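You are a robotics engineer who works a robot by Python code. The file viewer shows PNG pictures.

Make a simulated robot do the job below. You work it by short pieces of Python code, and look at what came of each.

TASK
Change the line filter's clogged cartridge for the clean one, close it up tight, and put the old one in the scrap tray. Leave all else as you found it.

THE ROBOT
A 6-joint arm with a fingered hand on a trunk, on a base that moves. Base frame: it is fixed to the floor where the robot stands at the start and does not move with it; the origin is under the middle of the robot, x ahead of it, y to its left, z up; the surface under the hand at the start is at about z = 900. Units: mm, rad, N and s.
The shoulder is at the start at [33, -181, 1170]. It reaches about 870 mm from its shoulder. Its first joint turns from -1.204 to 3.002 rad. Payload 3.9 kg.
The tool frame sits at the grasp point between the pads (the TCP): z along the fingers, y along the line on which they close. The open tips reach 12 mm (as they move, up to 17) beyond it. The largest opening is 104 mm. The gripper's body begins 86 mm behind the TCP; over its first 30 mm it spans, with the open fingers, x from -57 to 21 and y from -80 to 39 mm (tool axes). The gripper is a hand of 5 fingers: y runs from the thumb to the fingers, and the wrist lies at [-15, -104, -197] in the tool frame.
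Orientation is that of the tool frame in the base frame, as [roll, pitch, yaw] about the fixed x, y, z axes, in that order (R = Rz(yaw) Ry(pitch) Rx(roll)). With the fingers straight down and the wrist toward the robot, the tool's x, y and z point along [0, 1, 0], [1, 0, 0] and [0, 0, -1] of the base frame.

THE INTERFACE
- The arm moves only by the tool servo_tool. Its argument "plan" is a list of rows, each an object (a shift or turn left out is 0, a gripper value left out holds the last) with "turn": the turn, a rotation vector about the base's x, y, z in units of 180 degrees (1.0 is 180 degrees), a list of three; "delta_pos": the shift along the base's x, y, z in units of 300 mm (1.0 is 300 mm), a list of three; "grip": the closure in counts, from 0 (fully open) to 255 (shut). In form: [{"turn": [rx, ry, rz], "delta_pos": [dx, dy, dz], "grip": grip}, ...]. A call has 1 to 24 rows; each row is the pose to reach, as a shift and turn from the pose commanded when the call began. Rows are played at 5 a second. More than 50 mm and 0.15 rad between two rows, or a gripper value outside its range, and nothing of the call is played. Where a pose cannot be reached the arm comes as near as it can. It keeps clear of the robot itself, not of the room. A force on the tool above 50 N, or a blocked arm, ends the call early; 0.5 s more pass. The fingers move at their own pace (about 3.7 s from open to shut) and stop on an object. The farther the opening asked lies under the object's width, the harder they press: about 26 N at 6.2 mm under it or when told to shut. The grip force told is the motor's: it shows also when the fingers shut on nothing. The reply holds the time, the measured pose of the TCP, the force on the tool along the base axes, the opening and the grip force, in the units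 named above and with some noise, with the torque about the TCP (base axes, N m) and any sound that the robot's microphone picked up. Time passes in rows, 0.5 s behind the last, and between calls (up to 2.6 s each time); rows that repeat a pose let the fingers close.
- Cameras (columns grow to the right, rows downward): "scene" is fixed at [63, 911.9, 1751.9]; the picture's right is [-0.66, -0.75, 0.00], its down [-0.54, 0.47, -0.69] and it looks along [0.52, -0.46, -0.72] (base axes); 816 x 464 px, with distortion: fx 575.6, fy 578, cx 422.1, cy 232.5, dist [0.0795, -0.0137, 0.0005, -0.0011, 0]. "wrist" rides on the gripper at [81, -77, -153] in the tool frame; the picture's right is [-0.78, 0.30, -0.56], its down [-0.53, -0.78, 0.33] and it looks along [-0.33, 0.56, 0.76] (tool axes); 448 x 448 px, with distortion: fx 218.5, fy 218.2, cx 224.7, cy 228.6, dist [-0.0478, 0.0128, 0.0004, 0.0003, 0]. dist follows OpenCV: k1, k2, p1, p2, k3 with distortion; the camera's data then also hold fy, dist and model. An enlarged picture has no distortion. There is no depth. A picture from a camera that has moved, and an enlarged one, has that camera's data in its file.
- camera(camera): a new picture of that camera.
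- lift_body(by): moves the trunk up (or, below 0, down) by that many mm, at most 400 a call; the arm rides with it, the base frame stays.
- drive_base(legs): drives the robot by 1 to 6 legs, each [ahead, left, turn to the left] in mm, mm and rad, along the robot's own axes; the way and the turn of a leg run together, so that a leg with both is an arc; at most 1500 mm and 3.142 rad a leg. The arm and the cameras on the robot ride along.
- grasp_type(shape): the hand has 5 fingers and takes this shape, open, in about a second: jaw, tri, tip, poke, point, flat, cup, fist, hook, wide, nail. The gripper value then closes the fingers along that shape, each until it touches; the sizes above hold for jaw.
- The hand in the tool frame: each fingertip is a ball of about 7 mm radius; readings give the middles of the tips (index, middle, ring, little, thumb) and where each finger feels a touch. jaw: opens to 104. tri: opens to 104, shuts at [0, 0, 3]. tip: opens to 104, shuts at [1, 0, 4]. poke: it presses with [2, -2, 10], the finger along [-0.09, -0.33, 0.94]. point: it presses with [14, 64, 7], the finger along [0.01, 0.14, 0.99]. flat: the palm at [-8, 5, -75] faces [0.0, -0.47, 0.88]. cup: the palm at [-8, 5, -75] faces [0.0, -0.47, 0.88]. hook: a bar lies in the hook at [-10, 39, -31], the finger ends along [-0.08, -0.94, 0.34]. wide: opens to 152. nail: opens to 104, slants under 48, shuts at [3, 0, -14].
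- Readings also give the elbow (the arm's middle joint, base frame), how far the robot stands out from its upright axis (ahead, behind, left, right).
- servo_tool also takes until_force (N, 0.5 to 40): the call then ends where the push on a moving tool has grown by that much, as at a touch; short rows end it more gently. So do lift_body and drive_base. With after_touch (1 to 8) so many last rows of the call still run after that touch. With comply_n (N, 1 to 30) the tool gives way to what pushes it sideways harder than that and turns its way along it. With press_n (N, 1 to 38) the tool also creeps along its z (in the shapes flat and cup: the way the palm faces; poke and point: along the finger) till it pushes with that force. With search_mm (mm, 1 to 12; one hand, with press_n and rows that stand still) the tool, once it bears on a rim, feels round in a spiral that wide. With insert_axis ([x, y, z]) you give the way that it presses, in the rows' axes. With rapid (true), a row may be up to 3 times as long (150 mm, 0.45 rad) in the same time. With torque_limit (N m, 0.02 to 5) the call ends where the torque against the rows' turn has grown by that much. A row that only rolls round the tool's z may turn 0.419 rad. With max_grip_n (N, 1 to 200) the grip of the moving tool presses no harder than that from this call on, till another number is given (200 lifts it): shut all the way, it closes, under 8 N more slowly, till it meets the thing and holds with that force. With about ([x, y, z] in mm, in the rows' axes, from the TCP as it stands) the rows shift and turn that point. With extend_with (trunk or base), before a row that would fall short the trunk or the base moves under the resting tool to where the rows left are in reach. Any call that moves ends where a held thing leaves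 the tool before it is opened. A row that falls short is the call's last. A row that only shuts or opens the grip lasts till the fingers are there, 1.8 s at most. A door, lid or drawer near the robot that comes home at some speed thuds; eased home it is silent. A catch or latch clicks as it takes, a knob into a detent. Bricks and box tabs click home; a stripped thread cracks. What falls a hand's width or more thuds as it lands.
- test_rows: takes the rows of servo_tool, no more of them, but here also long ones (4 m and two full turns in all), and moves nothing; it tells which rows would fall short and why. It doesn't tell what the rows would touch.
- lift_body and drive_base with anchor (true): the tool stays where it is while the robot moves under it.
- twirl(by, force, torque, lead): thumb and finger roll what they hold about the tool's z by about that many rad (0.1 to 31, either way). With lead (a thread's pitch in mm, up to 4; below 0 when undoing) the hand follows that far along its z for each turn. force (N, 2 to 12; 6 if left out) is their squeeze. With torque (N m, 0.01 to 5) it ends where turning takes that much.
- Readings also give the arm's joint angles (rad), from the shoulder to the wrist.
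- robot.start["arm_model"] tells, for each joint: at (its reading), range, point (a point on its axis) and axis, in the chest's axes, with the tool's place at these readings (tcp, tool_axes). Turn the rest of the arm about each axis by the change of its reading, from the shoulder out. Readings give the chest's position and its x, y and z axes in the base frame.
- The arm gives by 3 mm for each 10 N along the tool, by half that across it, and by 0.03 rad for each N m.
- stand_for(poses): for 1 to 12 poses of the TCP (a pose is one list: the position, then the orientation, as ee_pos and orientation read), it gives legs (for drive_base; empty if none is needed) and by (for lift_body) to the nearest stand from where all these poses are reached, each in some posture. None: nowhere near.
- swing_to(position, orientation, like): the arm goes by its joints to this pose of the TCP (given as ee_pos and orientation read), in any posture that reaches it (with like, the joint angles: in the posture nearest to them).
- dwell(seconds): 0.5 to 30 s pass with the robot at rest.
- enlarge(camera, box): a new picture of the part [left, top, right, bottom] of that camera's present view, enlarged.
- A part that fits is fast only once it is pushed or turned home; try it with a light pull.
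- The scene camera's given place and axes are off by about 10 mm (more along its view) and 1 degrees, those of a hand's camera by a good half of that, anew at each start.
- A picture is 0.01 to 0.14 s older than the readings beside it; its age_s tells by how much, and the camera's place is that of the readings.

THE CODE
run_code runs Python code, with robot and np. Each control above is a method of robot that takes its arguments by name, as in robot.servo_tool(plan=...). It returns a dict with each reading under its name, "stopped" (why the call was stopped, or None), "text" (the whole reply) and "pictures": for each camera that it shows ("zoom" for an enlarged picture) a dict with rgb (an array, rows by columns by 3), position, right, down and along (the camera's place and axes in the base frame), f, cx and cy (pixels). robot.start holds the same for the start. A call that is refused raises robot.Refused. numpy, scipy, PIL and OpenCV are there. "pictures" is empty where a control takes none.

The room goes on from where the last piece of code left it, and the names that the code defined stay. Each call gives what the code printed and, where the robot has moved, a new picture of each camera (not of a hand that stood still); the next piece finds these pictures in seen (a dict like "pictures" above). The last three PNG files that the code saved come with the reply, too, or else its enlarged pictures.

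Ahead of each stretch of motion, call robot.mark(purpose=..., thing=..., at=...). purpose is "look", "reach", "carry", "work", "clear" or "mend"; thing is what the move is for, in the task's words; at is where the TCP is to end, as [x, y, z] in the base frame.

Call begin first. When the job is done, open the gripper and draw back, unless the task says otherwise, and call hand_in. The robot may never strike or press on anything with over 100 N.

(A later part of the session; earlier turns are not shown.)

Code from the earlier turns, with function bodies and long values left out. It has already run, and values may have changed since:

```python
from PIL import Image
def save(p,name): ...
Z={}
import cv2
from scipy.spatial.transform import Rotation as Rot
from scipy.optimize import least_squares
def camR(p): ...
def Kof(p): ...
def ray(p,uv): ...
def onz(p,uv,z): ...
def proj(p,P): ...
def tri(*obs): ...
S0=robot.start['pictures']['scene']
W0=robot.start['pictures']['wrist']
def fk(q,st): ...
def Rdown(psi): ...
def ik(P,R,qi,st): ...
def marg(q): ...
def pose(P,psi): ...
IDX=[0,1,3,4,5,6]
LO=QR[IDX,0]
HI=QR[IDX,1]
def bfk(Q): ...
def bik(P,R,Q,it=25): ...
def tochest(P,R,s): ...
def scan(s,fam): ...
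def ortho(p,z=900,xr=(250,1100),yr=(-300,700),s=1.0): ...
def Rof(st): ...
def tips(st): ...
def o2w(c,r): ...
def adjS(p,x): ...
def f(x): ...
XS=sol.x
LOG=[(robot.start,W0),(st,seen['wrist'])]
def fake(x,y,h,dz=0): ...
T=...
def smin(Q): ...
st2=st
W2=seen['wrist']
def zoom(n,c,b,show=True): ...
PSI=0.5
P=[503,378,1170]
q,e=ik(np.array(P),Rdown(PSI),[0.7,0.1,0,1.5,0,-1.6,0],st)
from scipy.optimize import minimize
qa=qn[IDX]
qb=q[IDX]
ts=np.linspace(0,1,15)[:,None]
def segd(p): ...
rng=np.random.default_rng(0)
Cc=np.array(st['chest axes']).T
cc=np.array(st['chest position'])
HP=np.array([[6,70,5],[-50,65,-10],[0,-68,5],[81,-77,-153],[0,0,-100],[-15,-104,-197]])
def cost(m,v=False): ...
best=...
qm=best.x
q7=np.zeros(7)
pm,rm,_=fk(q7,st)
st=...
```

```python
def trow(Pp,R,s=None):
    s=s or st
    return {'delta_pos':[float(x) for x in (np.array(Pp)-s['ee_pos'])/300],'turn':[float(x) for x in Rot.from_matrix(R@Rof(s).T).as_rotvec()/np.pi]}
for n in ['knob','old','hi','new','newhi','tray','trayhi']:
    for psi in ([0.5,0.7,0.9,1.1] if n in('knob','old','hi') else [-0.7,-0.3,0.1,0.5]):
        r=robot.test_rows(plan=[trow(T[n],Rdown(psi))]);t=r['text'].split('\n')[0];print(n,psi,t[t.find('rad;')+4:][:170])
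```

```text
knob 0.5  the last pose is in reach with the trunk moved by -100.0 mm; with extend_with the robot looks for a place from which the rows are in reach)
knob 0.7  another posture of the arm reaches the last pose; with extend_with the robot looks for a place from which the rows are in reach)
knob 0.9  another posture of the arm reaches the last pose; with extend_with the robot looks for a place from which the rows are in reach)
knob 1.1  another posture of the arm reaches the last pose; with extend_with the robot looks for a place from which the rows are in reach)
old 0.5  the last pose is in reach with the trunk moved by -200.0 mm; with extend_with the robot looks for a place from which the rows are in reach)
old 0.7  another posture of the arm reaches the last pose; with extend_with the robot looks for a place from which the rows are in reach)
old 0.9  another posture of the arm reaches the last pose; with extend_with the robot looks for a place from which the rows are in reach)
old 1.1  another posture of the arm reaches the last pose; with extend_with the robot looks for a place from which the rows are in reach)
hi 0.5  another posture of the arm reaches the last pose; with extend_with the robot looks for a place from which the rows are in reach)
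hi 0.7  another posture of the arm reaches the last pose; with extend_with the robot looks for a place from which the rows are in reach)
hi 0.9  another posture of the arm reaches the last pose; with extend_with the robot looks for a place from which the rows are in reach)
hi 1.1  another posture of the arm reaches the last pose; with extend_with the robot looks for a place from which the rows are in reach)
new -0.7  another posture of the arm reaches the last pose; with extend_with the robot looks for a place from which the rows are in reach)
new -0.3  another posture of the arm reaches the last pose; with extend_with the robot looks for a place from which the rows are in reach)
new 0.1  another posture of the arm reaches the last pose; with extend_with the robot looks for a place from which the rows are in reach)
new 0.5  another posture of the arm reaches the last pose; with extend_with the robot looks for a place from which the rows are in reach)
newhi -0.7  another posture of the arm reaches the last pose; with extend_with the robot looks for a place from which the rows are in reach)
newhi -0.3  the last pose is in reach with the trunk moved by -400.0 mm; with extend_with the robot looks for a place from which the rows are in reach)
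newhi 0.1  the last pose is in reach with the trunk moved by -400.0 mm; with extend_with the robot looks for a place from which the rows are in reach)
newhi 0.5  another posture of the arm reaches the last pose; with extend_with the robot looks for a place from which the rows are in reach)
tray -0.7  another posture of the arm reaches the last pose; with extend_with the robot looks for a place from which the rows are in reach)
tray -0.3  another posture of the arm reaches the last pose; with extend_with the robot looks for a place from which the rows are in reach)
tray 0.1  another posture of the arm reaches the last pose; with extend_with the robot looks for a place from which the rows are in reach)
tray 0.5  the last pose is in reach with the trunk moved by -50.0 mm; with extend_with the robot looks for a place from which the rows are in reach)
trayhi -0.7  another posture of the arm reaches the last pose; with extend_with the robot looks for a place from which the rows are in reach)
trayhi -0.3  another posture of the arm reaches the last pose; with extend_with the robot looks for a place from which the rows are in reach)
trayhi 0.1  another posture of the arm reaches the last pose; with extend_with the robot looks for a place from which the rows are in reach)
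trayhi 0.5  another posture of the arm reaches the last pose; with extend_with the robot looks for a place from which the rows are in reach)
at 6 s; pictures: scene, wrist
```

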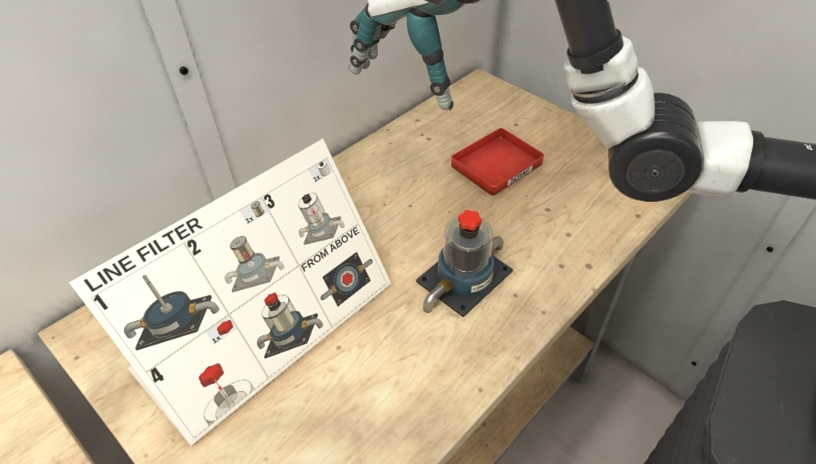

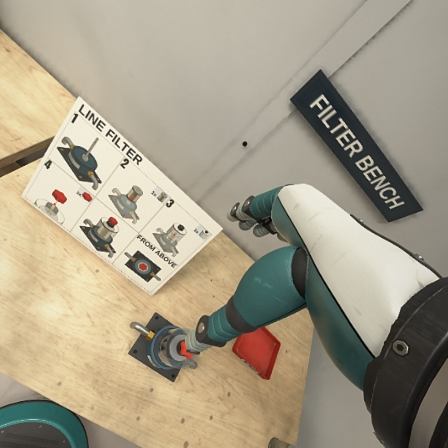

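```python
PSI=0.9;P=[503,378,1160]
q,e=ik(np.array(P),Rdown(PSI),[0.7,0.1,0,1.5,0,-1.6,0],st);qb=q[IDX]
cost2=lambda m:cost(m)+5000*max(0,(-0.12-0.5*(m[0]-0.55))-m[1])
best=None
for k in range(8):
    s=minimize(cost2,(qa+qb)/2+rng.normal(0,.4,6),method='Powell',options=dict(maxfev=1500))
    if best is None or s.fun<best.fun:best=s
qm=best.x;print(qm,cost(qm,True))
q7=np.zeros(7);q7[IDX]=qm;pm,rm,_=fk(q7,st)
if best.fun<1500:
  robot.mark(purpose='reach',thing="line filter's knob",at=P)
  try:
    st=robot.swing_to(position=[float(x) for x in pm],orientation=[float(x) for x in Rot.from_matrix(rm).as_euler('xyz')],like=[float(x) for x in q7]);print(st['text'])
    st=robot.swing_to(position=P,orientation=[np.pi,0,np.pi/2+PSI],like=[float(x) for x in q]);print(st['text'])
    st=robot.grasp_type(shape='tip');print(st['text'])
  except robot.Refused as ex: print('refused',ex)
```

```text
362.81426462135124 2.0244897511789754 136.49717731803963 0.0 140.0009749177199
[[ 479.  546. 1410.]
 [ 561.  537. 1391.]
 [ 623.  516. 1380.]
 [ 660.  491. 1376.]
 [ 669.  469. 1373.]
 [ 651.  459. 1367.]
 [ 608.  462. 1351.]
 [ 544.  476. 1319.]]
elbow [[ 255.  357. 1349.]
 [ 240.  308. 1192.]
 [ 147.  236. 1069.]]
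353.2185881487328 2.446682091445272 106.59464321687409 1.1603190251034903 132.8815526616865
[[ 544.  476. 1319.]
 [ 519.  510. 1326.]
 [ 501.  539. 1306.]
 [ 497.  550. 1267.]
 [ 503.  536. 1222.]
 [ 511.  497. 1184.]
 [ 514.  441. 1162.]
 [ 503.  378. 1160.]]
elbow [[ 147.  236. 1069.]
 [ 187.  261. 1104.]
 [ 220.  283. 1147.]]
[ 0.469 -0.08   1.687  2.328 -0.403 -2.209] 1289.3829021447877
refused it found no way there; nothing moved
at 6 s; pictures: scene, wrist
```

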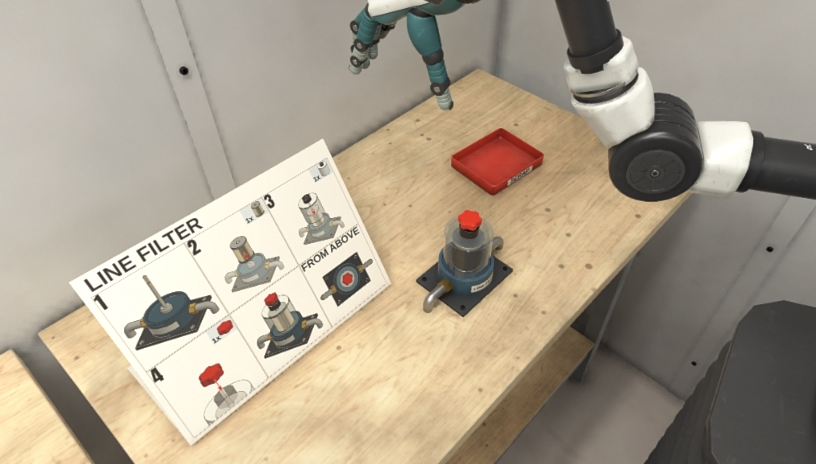

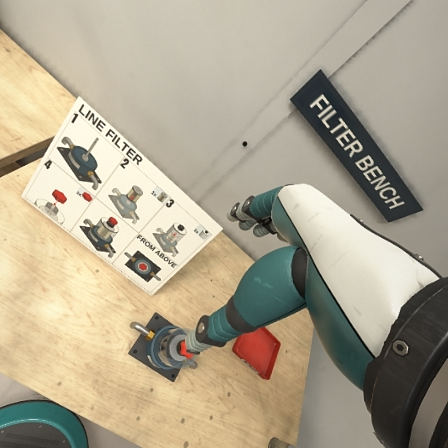

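```python
def bez(m,t): return qa*(1-t)**2+2*t*(1-t)*m+qb*t**2
tt=np.linspace(0,1,25)[:,None]
def cost3(m,v=False):
    Q=bez(m,tt);p,r,A,Pp=bfk(Q);p=p@Cc.T+cc;r=Cc@r;L=np.linalg.norm(np.diff(p,axis=0),axis=1).sum()
    rot=np.linalg.norm(Rot.from_matrix(r[1:]@r[:-1].transpose(0,2,1)).as_rotvec(),axis=1).sum()
    H=(np.einsum('nij,kj->nki',r,HP)+p[:,None]).reshape(-1,3)
    cd=np.linalg.norm(np.c_[H[:,0]-705,np.minimum(H[:,1]-520,0),np.maximum(0,H[:,2]-1185)],axis=1).min()
    if v:print(L,rot,cd);print(np.c_[p.round(),Q][::2])
    return L+80*rot+5*max(0,135-cd)+10*max(0,1158-p[:,2].min())+5000*np.maximum(0,(-0.12-0.5*(Q[:,0]-0.55))-Q[:,1]).max()+3000*np.maximum(0,0.15-np.minimum(m-LO,HI-m)).sum()
s=min([minimize(cost3,(qa+qb)/2+rng.normal(0,.4,6),method='Powell',options=dict(maxfev=1500)) for k in range(4)],key=lambda s:s.fun);mb=s.x;cost3(mb,True)
p,r,_,_=bfk(bez(mb,tt));p=p@Cc.T+cc;r=Cc@r
print(robot.test_rows(plan=[trow(p[i],r[i]) for i in range(1,25)])['text'])
```

```text
738.6048403830162 4.267651157934893 134.27099634616823
[[ 479.     546.    1410.       1.473   -0.349    1.199    2.859    1.986   -3.   ]
 [ 552.     559.    1374.       1.326   -0.333    1.22     2.815    1.633   -2.912]
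 [ 612.     558.    1354.       1.195   -0.317    1.244    2.738    1.286   -2.8  ]
 [ 653.     547.    1352.       1.081   -0.3      1.272    2.63     0.943   -2.665]
 [ 672.     535.    1365.       0.984   -0.284    1.304    2.491    0.604   -2.507]
 [ 664.     532.    1386.       0.904   -0.268    1.339    2.319    0.27    -2.326]
 [ 634.     544.    1400.       0.841   -0.252    1.378    2.115   -0.059   -2.121]
 [ 591.     569.    1392.       0.794   -0.236    1.421    1.88    -0.383   -1.892]
 [ 549.     593.    1353.       0.764   -0.22     1.467    1.613   -0.702   -1.641]
 [ 522.     596.    1288.       0.751   -0.204    1.517    1.314   -1.017   -1.366]
 [ 514.     559.    1216.       0.755   -0.188    1.571    0.983   -1.327   -1.068]
 [ 515.     480.    1167.       0.775   -0.172    1.628    0.62    -1.633   -0.746]
 [ 503.     378.    1160.       0.812   -0.156    1.689    0.226   -1.933   -0.402]]
every row is in reach
fingertips at the last pose, as now bent (base frame): [[535.0, 427.0, 1160.0], [549.0, 417.0, 1159.0], [563.0, 407.0, 1163.0], [573.0, 396.0, 1182.0], [467.0, 332.0, 1161.0]]
at 6 s; pictures: scene, wrist
```

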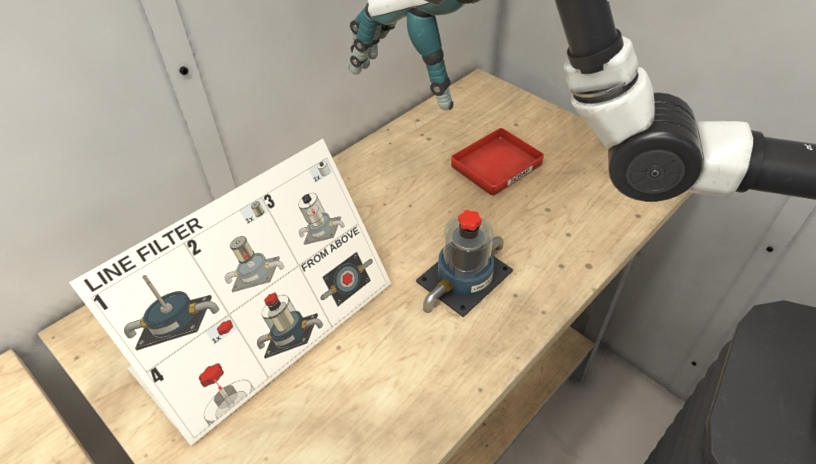

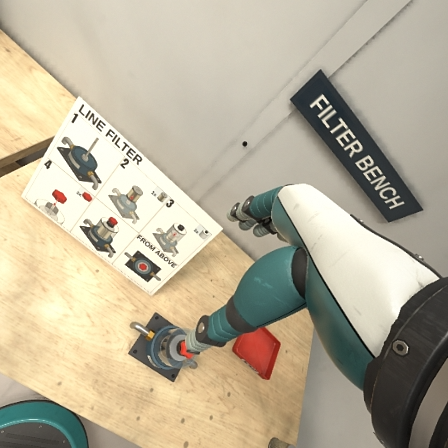

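```python
CMD=[np.array(st['ee_pos'],float),Rof(st)]
def mkrows(poses,grip=None):
    rows=[]
    for i,(Pp,R) in enumerate(poses):
        r={'delta_pos':[float(x) for x in (np.array(Pp)-CMD[0])/300],'turn':[float(x) for x in Rot.from_matrix(R@CMD[1].T).as_rotvec()/np.pi]}
        g=grip[i] if isinstance(grip,(list,tuple)) else grip
        if g is not None:r['grip']=float(g)
        rows.append(r)
    return rows
def play(poses,grip=None,show=True,**kw):
    global st
    st=robot.servo_tool(plan=mkrows(poses,grip),**kw)
    if st['stopped'] or 'press_n' in kw or 'comply_n' in kw: CMD[:]=[np.array(st['ee_pos'],float),Rof(st)]
    else: CMD[:]=[np.array(poses[-1][0],float),poses[-1][1]]
    if show:print(st['text'],'\n')
    return st
tf=np.linspace(0,1,601)[:,None];Qf=bez(mb,tf);p,r,_,_=bfk(Qf);p=p@Cc.T+cc;r=Cc@r
r=Rot.from_matrix(r).as_matrix()
ds=np.maximum(np.linalg.norm(np.diff(p,axis=0),axis=1)/42,np.linalg.norm(Rot.from_matrix(r[1:]@r[:-1].transpose(0,2,1)).as_rotvec(),axis=1)/0.138)
sc=np.r_[0,np.cumsum(ds)];n=int(np.ceil(sc[-1]));ii=[min(600,int(np.searchsorted(sc,sc[-1]*k/n))) for k in range(1,n+1)];print(n)
robot.mark(purpose='reach',thing="line filter's knob",at=P)
ps1=[(p[i],r[i]) for i in ii[:22]];t=robot.test_rows(plan=mkrows(ps1))['text'];print(t)
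if t.startswith('every'):
    play(ps1);print(Qf[ii[21]])
    if np.abs(np.array(st['joint angles'])[IDX]-Qf[ii[21]]).max()<0.2 and not st['stopped']:
        play([(p[i],r[i]) for i in ii[22:]])
        st=robot.grasp_type(shape='tip');print(st['text'])
```

```text
32
every row is in reach
fingertips at the last pose, as now bent (base frame): [[500.0, 620.0, 1297.0], [516.0, 618.0, 1304.0], [529.0, 611.0, 1313.0], [536.0, 592.0, 1326.0], [531.0, 552.0, 1207.0]]
time: 11.4
ee_pos: [518.2, 585.5, 1255.0]
orientation: [2.099, 0.4, 2.927]
ft_force: [0.1, -0.3, 0.8]
torque: [0.0, 0.0, 0.02]
width: 103.6
grasp_force: 0.0
shape: jaw
fingertips: [[5.7, 57.8, 2.8], [-11.1, 59.1, 3.7], [-27.5, 59.0, -0.2], [-43.1, 56.9, -18.8], [0.0, -58.4, 2.1]]
joint angles: [0.752, -0.209, 0.0, 1.557, 1.138, -1.171, -1.215]
elbow: [200.6, 295.7, 1131.7]
joints allow a turn about the tool's z of: [0.175, -2.094]
trunk travel left (down, up): [-451.0, 6.0]
robot x, y, heading: [-72.0, 334.5, 0.276]
stands out: [664.0, 290.0, 284.0, 284.0]
chest position: [-98.3, 326.6, 1349.1]
chest axes: [[0.963, 0.2695, -0.0018], [-0.2695, 0.963, 0.0012], [0.002, -0.0006, 1.0]] 

[ 0.751 -0.196  1.542  1.159 -1.167 -1.226]
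time: 14.0
ee_pos: [505.0, 377.8, 1164.0]
orientation: [-3.141, -0.002, 2.468]
ft_force: [0.4, -0.1, 0.0]
torque: [0.0, 0.01, -0.01]
width: 103.6
grasp_force: 0.1
shape: jaw
fingertips: [[5.7, 57.8, 2.8], [-11.1, 59.1, 3.7], [-27.5, 59.0, -0.2], [-43.1, 56.9, -18.8], [0.0, -58.4, 2.1]]
joint angles: [0.822, -0.168, 0.0, 1.693, 0.211, -1.948, -0.398]
elbow: [223.4, 284.9, 1147.5]
joints allow a turn about the tool's z of: [0.349, -0.349]
trunk travel left (down, up): [-451.0, 6.0]
robot x, y, heading: [-72.0, 334.5, 0.276]
stands out: [648.0, 290.0, 284.0, 284.0]
chest position: [-98.1, 326.1, 1349.1]
chest axes: [[0.963, 0.2695, -0.0018], [-0.2695, 0.963, 0.0015], [0.0021, -0.001, 1.0]] 

time: 14.9
ee_pos: [506.1, 377.6, 1163.8]
orientation: [-3.14, 0.002, 2.47]
ft_force: [0.0, 0.4, 0.2]
torque: [-0.02, -0.01, 0.0]
width: 97.7
grasp_force: 0.1
shape: tip
fingertips: [[-0.5, 58.5, 2.0], [-9.2, -2.8, -43.2], [-25.2, -6.6, -51.4], [-36.2, -8.9, -55.6], [0.0, -58.4, 2.1]]
joint angles: [0.824, -0.164, 0.0, 1.695, 0.215, -1.95, -0.4]
elbow: [221.3, 285.0, 1146.7]
trunk travel left (down, up): [-451.0, 6.0]
robot x, y, heading: [-72.0, 334.5, 0.276]
stands out: [625.0, 290.0, 284.0, 284.0]
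chest position: [-98.1, 326.1, 1349.1]
chest axes: [[0.963, 0.2695, -0.0018], [-0.2695, 0.963, 0.0015], [0.0021, -0.001, 1.0]]
at 15 s; pictures: scene, wrist
```

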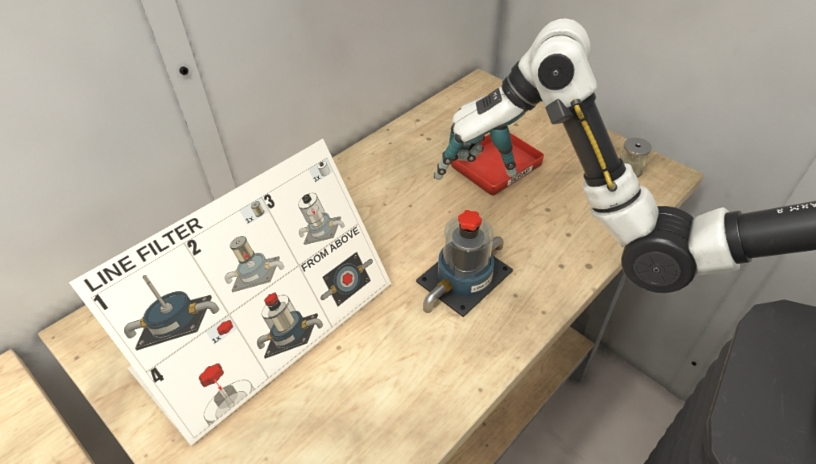

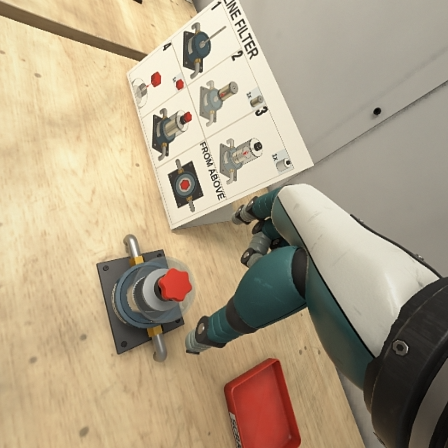

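```python
st3=st;W3=seen['wrist'];S3=seen['scene'];LOG.append((st,W3))
zoom('wf3','wrist',[85,230,215,360]);zoom('wk3','wrist',[135,248,210,323]);zoom('h3','scene',[410,140,560,240])
print({k:v for k,v in W3.items() if k!='rgb'});print({k:v for k,v in Z['wf3'].items() if k!='rgb'});print({k:v for k,v in Z['wk3'].items() if k!='rgb'})
r=robot.camera(camera='wrist');print(r.keys(),r['text'])
```

```text
{'position': array([ 393.4,  369.8, 1316.9]), 'right': array([ 0.792, -0.25 ,  0.557]), 'down': array([-0.066, -0.942, -0.33 ]), 'along': array([ 0.607,  0.225, -0.762]), 'f': 218.5, 'cx': 224.7, 'cy': 228.6, 'fy': 218.2, 'dist': array([-0.048,  0.013,  0.   ,  0.   ,  0.   ]), 'model': 'radial', 'age_s': 0.114}
{'position': array([ 393.4,  369.8, 1316.8]), 'right': array([ 0.792, -0.25 ,  0.556]), 'down': array([-0.065, -0.942, -0.33 ]), 'along': array([ 0.607,  0.226, -0.762]), 'f': 728.0, 'cx': 480.2, 'cy': -4.4, 'age_s': 0.106}
{'position': array([ 393.4,  369.8, 1316.8]), 'right': array([ 0.792, -0.25 ,  0.556]), 'down': array([-0.065, -0.942, -0.33 ]), 'along': array([ 0.607,  0.226, -0.762]), 'f': 1278.6, 'cx': 533.7, 'cy': -113.7, 'age_s': 0.092}
dict_keys(['stopped', 'text', 'taken', 'pictures']) taken
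at 17 s; pictures: wf3.png, wk3.png, h3.png
```

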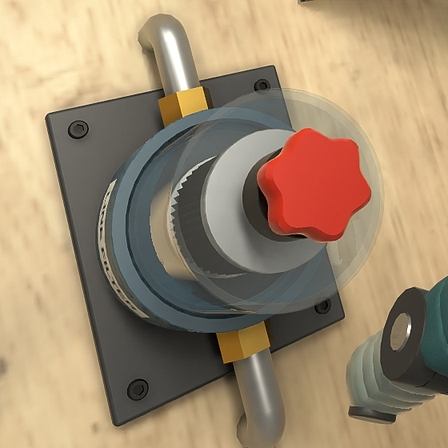

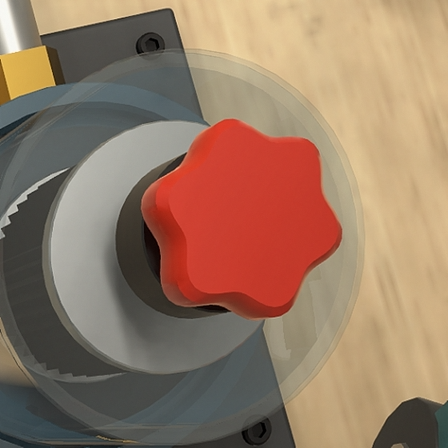

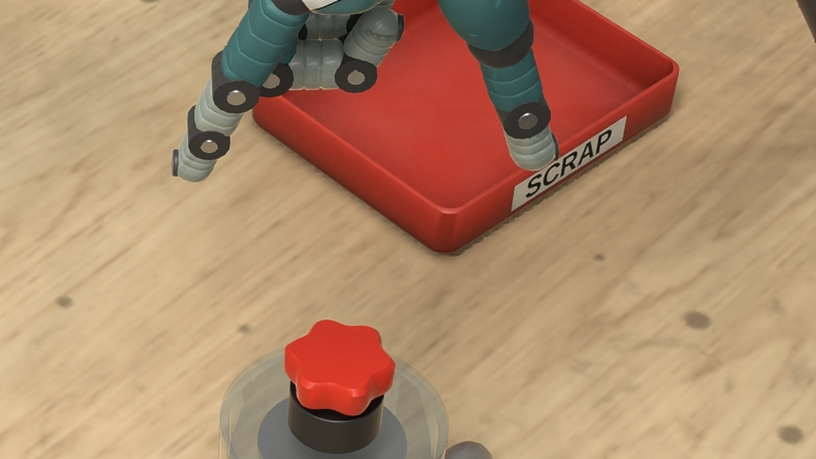

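```python
def adjW(p,x):
    q=dict(p);R0=camR(p);R=R0@Rot.from_rotvec(x[3:6]).as_matrix();q['position']=np.array(p['position'])+R0@x[:3];q['right'],q['down'],q['along']=R.T;return q
XW=np.zeros(6);TZ=900.
def A(p): return adjS(p,XS) if np.linalg.norm(np.array(p['position'])-S0['position'])<1 else adjW(p,XW)
def isS(p): return np.linalg.norm(np.array(p['position'])-S0['position'])<1
SZ=[zoom('s%d'%i,'scene',b,False) for i,b in enumerate([[330,150,600,302],[300,280,570,432],[170,320,426,464],[500,130,720,260]])]
WZ=[zoom('w3%d'%i,'wrist',b,False) for i,b in enumerate([[0,40,170,210],[0,170,160,330],[0,300,148,448],[140,290,298,448],[150,180,270,300]])]
def fproj(p,P):
    c=(np.atleast_2d(P)-p['position'])@camR(p);n=c[:,:2]/c[:,2:];r2=(n**2).sum(1);d=np.array(p.get('dist',np.zeros(5)))
    k=1+d[0]*r2+d[1]*r2**2
    u=(n[:,0]*k+2*d[2]*n[:,0]*n[:,1]+d[3]*(r2+2*n[:,0]**2))*p['f']+p['cx'];v=(n[:,1]*k+d[2]*(r2+2*n[:,1]**2)+2*d[3]*n[:,0]*n[:,1])*p.get('fy',p['f'])+p['cy']
    u[(c[:,2]<=0)|(r2>3)]=-1e4
    return np.c_[u,v]
def patch(p,c,h,e1=np.array([1.,0,0]),e2=np.array([0,1.,0]),s=1.):
    g=np.arange(-h,h+1)*s;P=c+g[:,None,None]*e1+g[None,:,None]*e2;uv=fproj(p,P.reshape(-1,3));H,W=p['rgb'].shape[:2]
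    if uv.min()<1 or uv[:,0].max()>W-2 or uv[:,1].max()>H-2:return None
    im=np.asarray(p['rgb']).astype(np.float32).mean(2)
    o=cv2.remap(im,uv[:,0].reshape(P.shape[:2]).astype(np.float32),uv[:,1].reshape(P.shape[:2]).astype(np.float32),cv2.INTER_CUBIC)
    return cv2.GaussianBlur(o,(0,0),1.2)-cv2.GaussianBlur(o,(0,0),6)
def match(a,b):
    m=cv2.matchTemplate(b,a,cv2.TM_CCOEFF_NORMED);i,j=np.unravel_index(m.argmax(),m.shape)
    if min(i,j)==0 or i==m.shape[0]-1 or j==m.shape[1]-1:return None,0
    f=lambda l,c,r:0.5*(l-r)/(l-2*c+r)
    return np.array([i+f(*m[i-1:i+2,j]),j+f(*m[i,j-1:j+2])])-(m.shape[0]-1)/2,m.max()
def tracks(views):
    TR=[];av=[A(v) for v in views]
    for x in range(320,1000,36):
        for y in range(-190,900,36):
            c=np.array([x,y,TZ],float);ps=[patch(v,c,27) for v in av];ok=[i for i,pp in enumerate(ps) if pp is not None and pp.std()<9];best=[]
            for i in ok[:3]:
                ob=[(views[i],fproj(av[i],c)[0])]
                for j in ok:
                    if j==i:continue
                    d,sc=match(ps[i][9:-9,9:-9],ps[j])
                    if sc>0.8:ob.append((views[j],fproj(av[j],c+[d[0],d[1],0])[0]))
                if len(ob)>len(best):best=ob
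            if len({tuple(np.round(np.array(o[0]['position'])/20)) for o in best})>1:TR.append(best)
    return TR
VIEWS=WZ+SZ+[S0,W0,LOG[1][1],W2,Z['wf2']]
TR=tracks(VIEWS);print(len(TR),sum(len(t) for t in TR))
zoom('wtip','wrist',[165,185,285,365]);zoom('sk','scene',[440,200,500,250])
im=np.ascontiguousarray(Z['wtip']['rgb']).astype(np.uint8).copy()
for uv in proj(Z['wtip'],tips(st3)[[0,4]]): cv2.circle(im,tuple(int(round(x)) for x in uv),2,(255,0,0),-1);print(uv)
Image.fromarray(im).resize((896,896)).save('wtip.png')
```

```text
297 1055
[268.889  86.28 ]
[167.631 388.054]
at 22 s; pictures: sk.png, wtip.png
```

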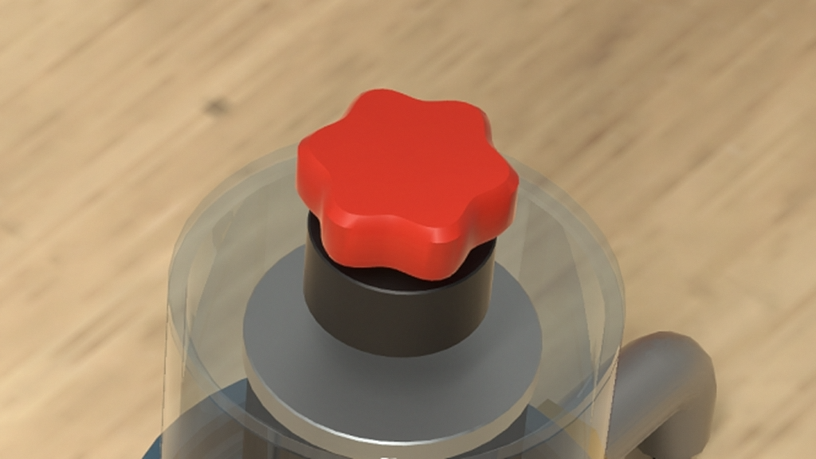

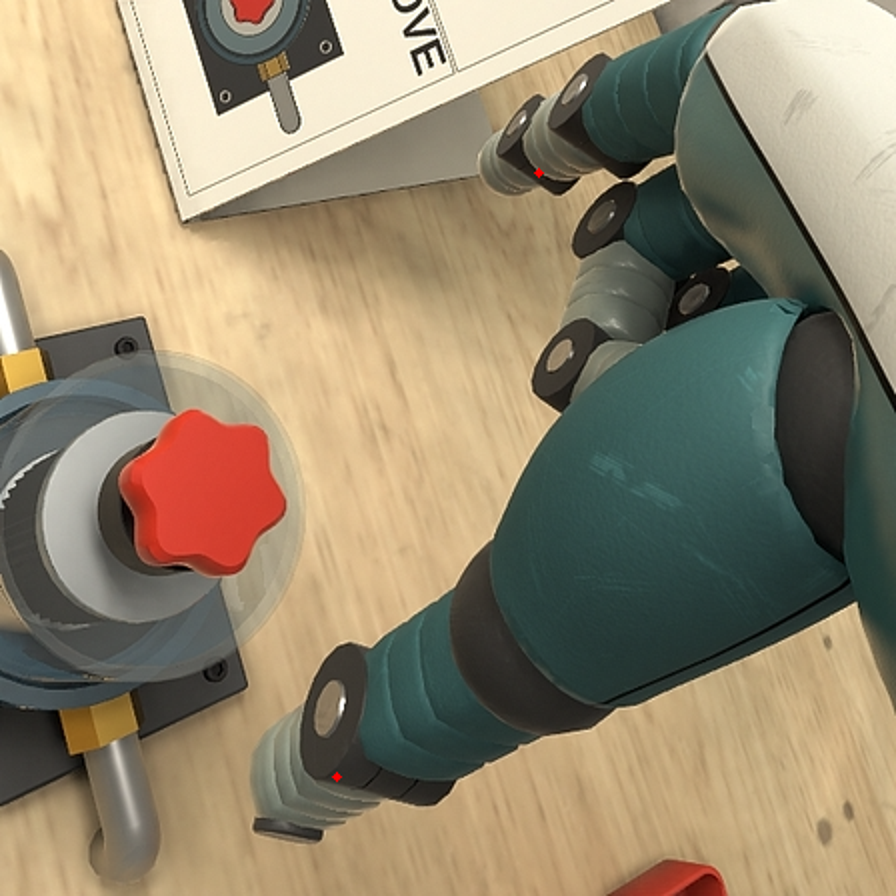

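```python
MP={'knob':[(Z['sk'],(408,162)),(Z['wk3'],(254.5,213.5))],
'sFL':[(Z['filt'],(263,295)),(Z['wf3'],(262.5,85)),(Z['wf2'],(189.5,87))],
'sNL':[(Z['filt'],(400,395)),(Z['wf3'],(78.5,128)),(Z['wf2'],(83,253))],
'sNR':[(Z['filt'],(550,258)),(Z['wf3'],(138,389)),(Z['wf2'],(265,372))],
'new':[(Z['cart'],(428,145)),(Z['wc'],(276,237)),(Z['wc1'],(255,232))]}
KP=[(Z['h0'],tips(robot.start)[0],(190,261)),(Z['h0'],tips(robot.start)[4],(485,394)),(Z['h2'],tips(st2)[0],(216,261)),(Z['h2'],tips(st2)[4],(563,392)),(Z['h3'],tips(st3)[0],(193,165)),(Z['h3'],tips(st3)[4],(531,150)),(Z['wtip'],tips(st3)[0],(252.5,83)),(Z['wtip'],tips(st3)[4],(149,387.5))]
def prep(obs):
    O=[];Rr=[];V=[];Sf=[]
    for p,uv in obs:
        o,v=ray(p,uv);R=camR(p);O.append(o);Rr.append(R);V.append(R.T@v);Sf.append(isS(p))
    return np.array(O),np.array(Rr),np.array(V),np.array(Sf)
def rays(pp,x):
    O,Rr,V,Sf=pp;Rs=Rot.from_rotvec(x[3:6]).as_matrix();Rw=Rot.from_rotvec(x[9:12]).as_matrix()
    o=np.where(Sf[:,None],O+x[:3],O+Rr@x[6:9]);v=np.where(Sf[:,None],np.einsum('nij,nj->ni',Rr,V)@Rs.T,np.einsum('nij,nj->ni',Rr,V@Rw.T));return o,v
def BA(wk=1.0):
    global XS,XW,TZ
    pT=prep([o for t in TR for o in t]);gi=np.array([i for i,t in enumerate(TR) for o in t]);cnt=np.bincount(gi)
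    pM={k:prep(v) for k,v in MP.items()};pK=prep([(a,c) for a,b,c in KP]);PK=np.array([b for a,b,c in KP])
    def f(x,verb=False):
        o,v=rays(pT,x);P=(o+v*((x[12]-o[:,2])/v[:,2])[:,None])[:,:2];m=np.c_[np.bincount(gi,P[:,0]),np.bincount(gi,P[:,1])]/cnt[:,None]
        r=[(P-m[gi]).ravel()/1.5]
        if verb:print('table med',np.median(np.abs(P-m[gi]),0))
        for k,pp in pM.items():
            o,v=rays(pp,x);M=np.eye(3)-v[:,:,None]*v[:,None];Pt=np.linalg.solve(M.sum(0),np.einsum('nij,nj->i',M,o));e=np.cross(Pt-o,v);r.append(e.ravel()/0.4)
            if verb:print(k,Pt,np.linalg.norm(e,axis=1))
        o,v=rays(pK,x);e=np.cross(PK-o,v);r.append(e.ravel()/1.5*wk)
        if verb:print('tips',np.linalg.norm(e,axis=1))
        return np.concatenate(r+[x[:3]/15,x[3:6]/.02,x[6:9]/6,x[9:12]/.01,[(x[12]-900)/10]])
    s=least_squares(f,np.r_[XS,XW,TZ],loss='soft_l1',x_scale=np.r_[[1]*3,[.002]*3,[1]*3,[.002]*3,1]);f(s.x,True)
    XS,XW,TZ=s.x[:6],s.x[6:12],s.x[12];print(XS,XW,TZ)
BA();TR=tracks(VIEWS);print(len(TR));BA(0.01);BA()
```

```text
table med [0.226 0.155]
knob [ 508.589  377.294 1061.516] [0.582 0.582]
sFL [551.188 443.924 911.148] [0.456 0.432 0.56 ]
sNL [455.748 435.938 911.048] [0.581 0.529 0.705]
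sNR [465.845 310.103 910.168] [0.273 0.337 0.329]
new [ 477.812 -125.175  968.98 ] [0.475 0.287 0.203]
tips [2.441 0.709 5.072 4.207 1.116 1.008 0.834 0.903]
[-16.843  -1.028  16.759   0.007   0.012  -0.016] [ 4.517  0.334 -0.299 -0.004  0.006  0.002] 900.506052571081
303
table med [0.205 0.137]
knob [ 508.664  377.388 1069.601] [0.418 0.418]
sFL [551.288 444.018 919.477] [0.509 0.447 0.685]
sNL [455.887 436.033 919.324] [0.597 0.552 0.791]
sNR [465.926 310.341 918.658] [0.304 0.365 0.412]
new [ 477.978 -125.031  977.339] [0.388 0.135 0.275]
tips [ 8.081  6.761 11.356 10.461  5.047  6.02   4.909  3.664]
[-16.65   -0.414  24.714   0.006   0.012  -0.016] [ 8.563 -2.048 -6.506 -0.003  0.008  0.002] 908.6412580467763
table med [0.234 0.143]
knob [ 508.745  377.311 1061.53 ] [0.557 0.557]
sFL [551.368 443.818 911.249] [0.52  0.475 0.662]
sNL [455.965 435.856 911.127] [0.63  0.584 0.797]
sNR [466.007 310.091 910.356] [0.329 0.404 0.434]
new [ 477.939 -125.327  969.044] [0.436 0.258 0.224]
tips [2.545 0.754 5.221 4.359 1.084 0.806 0.788 0.809]
[-16.336  -0.59   16.403   0.006   0.012  -0.016] [ 4.463  0.314 -0.102 -0.004  0.007  0.002] 900.414368621616
at 22 s; pictures: none, as the robot has not moved
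```

```python
FX=np.array([508.7,377.2])
def radz(p,uv,c=None):
    c=FX if c is None else c
    o,v=ray(A(p),uv);t=((c-o[:2])@v[:2])/(v[:2]@v[:2]);P=o+t*v;return round(np.linalg.norm(P[:2]-c),1),round(P[2],1)
def zat(p,uv,r,c=None):
    c=FX if c is None else c
    o,v=ray(A(p),uv);a=v[:2]@v[:2];b=2*(o[:2]-c)@v[:2];cc_=(o[:2]-c)@(o[:2]-c)-r*r;t=(-b-np.sqrt(b*b-4*a*cc_))/2/a;return round((o+t*v)[2],1)
for uv in [(233,119),(316,145),(342,235),(278,306),(188,284),(168,196)]:
    d=onz(A(Z['wk3']),uv,1061)[:2]-FX;print('lobe',np.linalg.norm(d).round(1),np.arctan2(d[1],d[0]).round(2))
for uv in [(275,139),(322,185),(305,272)]:
    d=onz(A(Z['wk3']),uv,1061)[:2]-FX;print('valley',np.linalg.norm(d).round(1),np.arctan2(d[1],d[0]).round(2))
k=Z['sk']
print('knob bottom',zat(k,(437,281),19),'boss',radz(k,(303,290)),radz(k,(492,295)),zat(k,(400,293),16),zat(k,(398,357),16))
print('bowl',radz(k,(168,290)),radz(k,(625,300)),'cart',radz(k,(243,335)),radz(k,(542,345)),zat(k,(392,445),26))
k=Z['filt'];print('bowl top',zat(k,(419,198),39),'cart bottom',zat(k,(414,278),26),'head',radz(k,(314,228)),radz(k,(511,235)),zat(k,(410,305),47))
NC=np.array([477.9,-125.3]);k=Z['cart'];print('new',radz(k,(331,138),NC),radz(k,(524,160),NC),zat(k,(405,203),26.5,NC),zat(k,(402,215),26.5,NC),zat(k,(355,371),26.5,NC))
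def circ(p,cs,name,scale=1):
    im=np.ascontiguousarray(p['rgb']).astype(np.uint8).copy();im=cv2.resize(im,None,fx=scale,fy=scale,interpolation=cv2.INTER_CUBIC);th=np.linspace(0,2*np.pi,60)
    for c,r,z in cs:
        for uv in fproj(A(p),np.c_[c[0]+r*np.cos(th),c[1]+r*np.sin(th),th*0+z]):cv2.circle(im,(int((uv[0]+.5)*scale),int((uv[1]+.5)*scale)),1,(0,255,0),-1)
    Image.fromarray(im).save(name)
```

```text
lobe 20.5 1.55
lobe 21.3 0.57
lobe 21.2 -0.42
lobe 19.1 -1.48
lobe 18.7 -2.58
lobe 18.2 2.7
valley 17.0 1.02
valley 17.5 0.16
valley 16.7 -0.99
knob bottom 1047.7 boss (np.float64(17.5), np.float64(1024.2)) (np.float64(18.6), np.float64(1027.6)) 1042.1 1024.4
bowl (np.float64(43.5), np.float64(1023.2)) (np.float64(43.8), np.float64(1031.9)) cart (np.float64(28.5), np.float64(1010.8)) (np.float64(29.3), np.float64(1015.7)) 1010.4
bowl top 1018.4 cart bottom 940.8 head (np.float64(51.3), np.float64(947.4)) (np.float64(51.8), np.float64(956.7)) 944.6
new (np.float64(28.7), np.float64(962.5)) (np.float64(27.9), np.float64(973.1)) 964.9 960.2 897.0
at 22 s; pictures: none, as the robot has not moved
```

```python
PAIRS=[(np.array(s['ee_pos']),Rof(s),np.array(w['position']),camR(w)) for s,w in LOG]
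def toolpose(w):
    Rc=Rot.from_matrix([R.T@Rw for p,R,pw,Rw in PAIRS]).mean().as_matrix()
    tc=np.mean([Rw.T@(p-pw) for p,R,pw,Rw in PAIRS],0)
    return np.array(w['position'])+camR(w)@tc,camR(w)@Rc.T
def psiof(R): return float(np.arctan2(R[1,1],R[0,1]))
_play=play
def play(poses,grip=None,show=True,**kw):
    s=_play(poses,grip,False,**kw);w=s['pictures'].get('wrist')
    if w is not None: PAIRS.append((np.array(s['ee_pos']),Rof(s),np.array(w['position']),camR(w)))
    if show:brief(s)
    return s
def brief(s):
    print(' | '.join(l for l in s['text'].split('\n') if not l.startswith(('chest','stands','trunk tr','robot x','elbow'))))
def line(P1,psi1=None,step=35,P0=None,R0=None,ease=True):
    P0=CMD[0] if P0 is None else np.array(P0,float);R0=CMD[1] if R0 is None else R0;R1=R0 if psi1 is None else (Rdown(psi1) if np.isscalar(psi1) else psi1)
    rv=Rot.from_matrix(R1@R0.T).as_rotvec();d=np.array(P1)-P0;k=1.4 if ease else 1
    n=max(1,int(np.ceil(k*max(np.linalg.norm(d)/step,np.linalg.norm(rv)/0.13))))
    ts_=np.arange(1,n+1)/n
    if ease: ts_=0.3*ts_+0.7*(0.5-0.5*np.cos(np.pi*ts_))
    return [(P0+d*t,Rot.from_rotvec(rv*t).as_matrix()@R0) for t in ts_]
def gw(w): return float(np.clip(255*(1-w/104),0,255))
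CMD[:]=toolpose(Z['wtip']);print(CMD)
PSI=1.06;P=[508.7,377.2,1059.5]
robot.mark(purpose='reach',thing="line filter's knob",at=P)
ps=line(P,PSI,step=20);print(robot.test_rows(plan=mkrows(ps))['text'])
play(ps,grip=gw(58));print(st['pictures'].keys())
zoom('a','scene',[425,180,515,250]);zoom('b','wrist',[160,215,280,335]);print(toolpose(Z['b']))
```

```text
[array([ 505.425,  377.147, 1163.788]), array([[-0.783,  0.622, -0.   ],
       [ 0.622,  0.783, -0.003],
       [-0.002, -0.003, -1.   ]])]
every row is in reach
fingertips at the last pose, as now bent (base frame): [[536.0, 429.0, 1057.0], [513.0, 370.0, 1105.0], [526.0, 360.0, 1113.0], [535.0, 352.0, 1120.0], [478.0, 326.0, 1056.0]]
time: 23.9 | ee_pos: [507.3, 378.4, 1058.5] | orientation: [3.132, -0.001, 2.629] | ft_force: [-0.3, -0.2, 0.3] | torque: [-0.02, 0.01, -0.04] | width: 57.7 | grasp_force: 0.0 | shape: tip | fingertips: [[0.4, 36.0, 4.7], [-8.2, -3.9, -46.5], [-25.1, -6.9, -55.0], [-35.0, -9.7, -62.0], [-1.1, -37.2, 3.0]] | joint angles: [0.658, -0.113, 0.0, 1.607, 0.339, -1.751, -0.588] | joints allow a turn about the tool's z of: [0.349, -0.873]
dict_keys([])
(array([ 508.377,  377.372, 1058.49 ]), array([[-0.872,  0.49 ,  0.004],
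       [ 0.49 ,  0.871,  0.007],
       [-0.   ,  0.008, -1.   ]]))
at 24 s; pictures: scene, wrist, a.png, b.png
```

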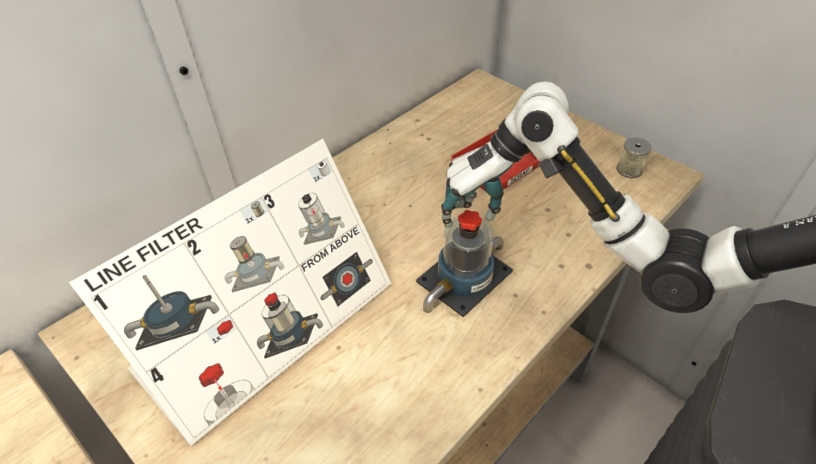

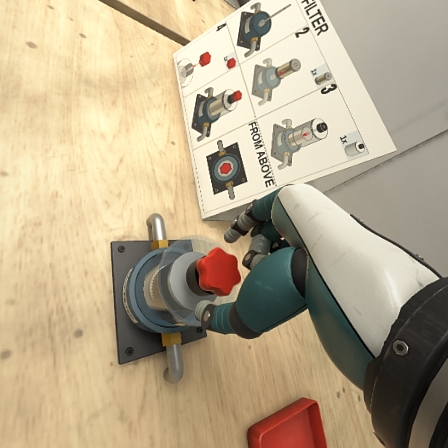

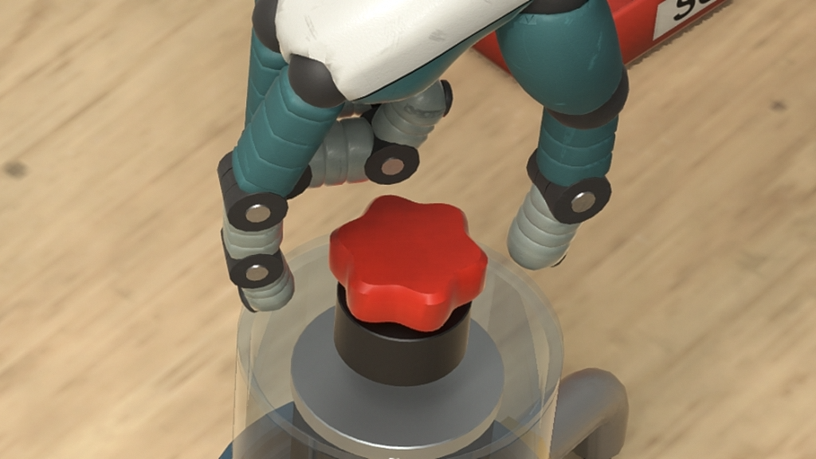

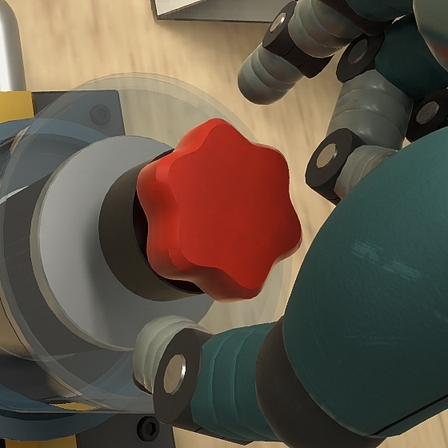

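```python
Z['kg']=Z['b'];Z['kgs']=Z['a'];PAIRS.append((np.array(st['ee_pos']),Rof(st),np.array(Z['b']['position']),camR(Z['b'])))
print(fproj(A(Z['kg']),np.array([508.7,377.2,1061.5])),fproj(A(Z['kg']),tips(st)[[0,4]]),fproj(A(Z['kgs']),tips(st)[[0,4]]))
robot.mark(purpose='work',thing="line filter's knob",at=[508.7,377.2,1066])
st=robot.twirl(by=-6.28,force=10,torque=1.2,lead=-1.25);brief(st)
zoom('a','scene',[425,180,515,250]);zoom('b','wrist',[160,215,280,335]);print(toolpose(Z['b']))
```

```text
[[233.362 200.191]] [[251.76   78.591]
 [162.618 359.695]] [[273.952 292.966]
 [539.825 242.886]]
time: 92.9 | ee_pos: [507.7, 378.2, 1061.2] | orientation: [-3.138, -0.014, -3.126] | ft_force: [0.1, -0.2, 0.5] | mean force: [0.05, 0.42, -0.41] | torque: [0.0, 0.01, 0.02] | width: 48.3 | grasp_force: 0.0 | shape: tip | fingertips: [[-0.3, 31.2, 4.6], [-8.9, -4.1, -48.2], [-24.5, -7.2, -56.8], [-36.0, -7.6, -62.0], [-0.4, -31.9, 3.1]] | joint angles: [0.812, -0.033, 0.0, 1.367, 0.634, -1.915, -0.99] | fingers rolled: -4.712 | strokes: 9
(array([ 509.634,  378.059, 1060.808]), array([[-1.   , -0.017, -0.01 ],
       [-0.017,  1.   , -0.004],
       [ 0.01 , -0.004, -1.   ]]))
at 93 s; pictures: scene, wrist, a.png, b.png
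```

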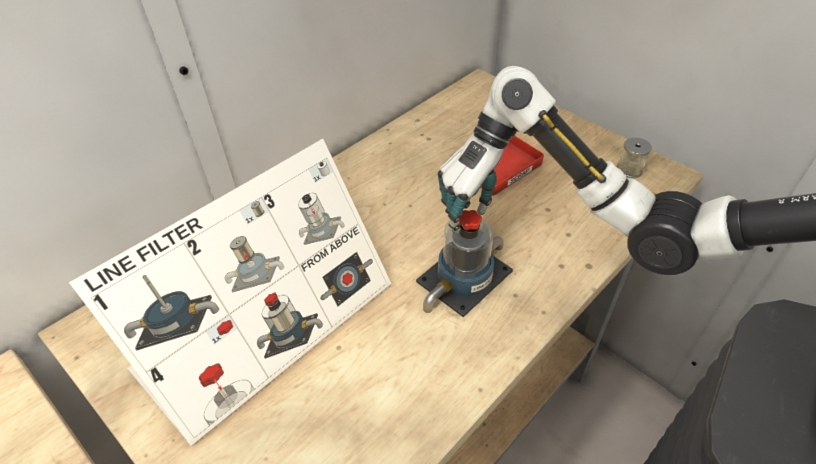

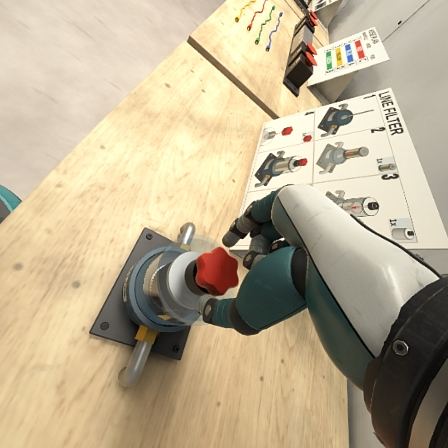

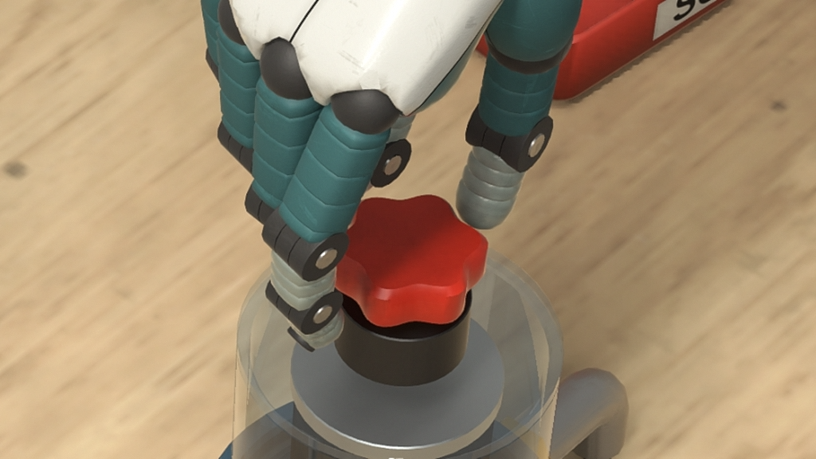

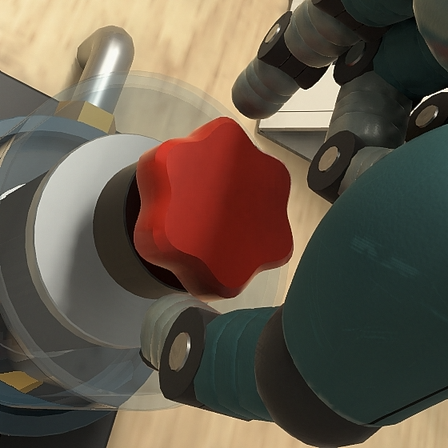

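```python
def redpts(p,near):
    im=np.asarray(p['rgb']).astype(float);m=((im[...,0]>1.9*im[...,1])&(im[...,0]>1.9*im[...,2])&(im[...,0]>45)).astype(np.uint8)
    m=cv2.morphologyEx(m,cv2.MORPH_CLOSE,np.ones((5,5),np.uint8));m=cv2.morphologyEx(m,cv2.MORPH_OPEN,np.ones((3,3),np.uint8))
    cs,_=cv2.findContours(m,cv2.RETR_EXTERNAL,cv2.CHAIN_APPROX_NONE);uv=fproj(A(p),np.array(near,float))[0]
    c=max(cs,key=lambda c:cv2.pointPolygonTest(c,(float(uv[0]),float(uv[1])),True));return c[::3,0].astype(float)
def raysof(p,uv):
    p=A(p);n=cv2.undistortPoints(np.array(uv,float)[:,None],Kof(p),np.array(p.get('dist',np.zeros(5)),float))[:,0];v=np.c_[n,np.ones(len(n))]@camR(p).T;return np.array(p['position']),v/np.linalg.norm(v,axis=1)[:,None]
def kres(o,v,x,sh):
    R=Rot.from_rotvec([x[4],x[5],0]).as_matrix();o=(o-x[:3])@R;v=v@R
    zs=-np.linspace(0,1,25)*sh[2];t=(zs[None]-o[2])/v[:,2:];X=o[0]+t*v[:,:1];Y=o[1]+t*v[:,1:2];th=np.arctan2(Y,X)-x[3]
    ch=np.maximum(0,1.0+zs)+np.maximum(0,1.0-(zs+sh[2]))
    return (np.hypot(X,Y)-(sh[0]+sh[1]*np.cos(6*th)+sh[3]*np.cos(12*th)-ch)).min(1)
KS=np.array([19,1.8,12,0.])
def fitknob(ps,c,shape=False,tilt=False,fix=None):
    global KS
    rs=[raysof(p,redpts(p,c)) for p in ps];best=None
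    for ph in [0,.35,.7]:
        def f(y):
            return np.concatenate([kres(o,v,y[:6],y[6:]) for o,v in rs]+[y[4:6]*(1 if tilt else 3000),(y[6:]-KS)*(0.01 if shape else 100),(y[:3]-c)*(np.array(fix)*100 if fix is not None else 0)])
        s=least_squares(f,np.r_[c,ph,0,0,KS],loss='soft_l1',f_scale=.3);s=least_squares(f,s.x,loss='cauchy',f_scale=.25)
        if best is None or s.cost<best.cost:best=s
    if shape:KS=best.x[6:]
    print('knob',best.x,'med',np.median(np.abs(best.fun)).round(2));return best.x[:6]
K0=fitknob([Z['sk'],Z['wk3']],np.array([508.7,377.2,1061.5]),shape=True)
fitknob([Z['kgs'],Z['kg']],K0[:3]);fitknob([Z['a'],Z['b']],K0[:3]);fitknob([Z['a']],K0[:3],fix=[1,1,0]);fitknob([Z['kgs']],K0[:3],fix=[1,1,0]);print(st['stopped'])
```

```text
knob [ 508.867  377.134 1061.844    0.6     -0.      -0.      18.587    1.788   13.307    0.022] med 0.24
knob [ 509.185  376.694 1061.34     0.601   -0.      -0.      18.388    1.788   13.307    0.022] med 0.29
knob [ 509.626  377.511 1063.528    0.907   -0.      -0.      18.378    1.788   13.307    0.022] med 0.47
knob [ 508.866  377.134 1062.618   -0.129   -0.       0.      18.586    1.787   13.307    0.022] med 0.27
knob [ 508.866  377.134 1061.695    0.614   -0.       0.      18.586    1.787   13.307    0.021] med 0.24
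None
at 93 s; pictures: none, as the robot has not moved
```

```python
robot.mark(purpose='work',thing="line filter's knob",at=[508.7,377.2,1066])
st=robot.twirl(by=-25,force=8,lead=-1.25);brief(st);print(st['stopped'])
zoom('a','scene',[425,180,515,250]);zoom('b','wrist',[160,215,280,335]);print(toolpose(Z['b']))
fitknob([Z['a']],K0[:3],fix=[1,1,0]);fitknob([Z['a'],Z['b']],K0[:3])
```

```text
time: 95.1 | ee_pos: [507.5, 378.3, 1060.9] | orientation: [-3.138, -0.014, -3.125] | ft_force: [-1.1, -0.1, 0.2] | mean force: [-0.03, 0.21, 0.07] | torque: [0.0, 0.01, 0.03] | width: 34.8 | grasp_force: 7.9 | shape: tip | fingertips: [[0.0, 22.4, 4.2], [-9.7, -3.1, -58.0], [-24.7, -5.4, -64.8], [-36.3, -7.2, -70.8], [0.2, -28.4, 3.3]] | touch: [[-0.3, 17.9, 4.4], -, -, -, [0.3, -21.2, 3.0]] | joint angles: [0.812, -0.033, 0.0, 1.367, 0.634, -1.915, -0.99] | fingers rolled: 0.0 | strokes: 0 | stopped: the arm has no room for the strokes
the arm has no room for the strokes
(array([ 509.39 ,  378.115, 1060.561]), array([[-1.   , -0.018, -0.01 ],
       [-0.018,  1.   , -0.005],
       [ 0.01 , -0.004, -1.   ]]))
knob [ 508.866  377.134 1062.574   -0.127   -0.       0.      18.587    1.787   13.307    0.022] med 0.3
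knob [ 510.01   377.943 1062.619    0.908   -0.       0.      18.587    1.788   13.307    0.022] med 0.51
at 95 s; pictures: scene, wrist, a.png, b.png
```

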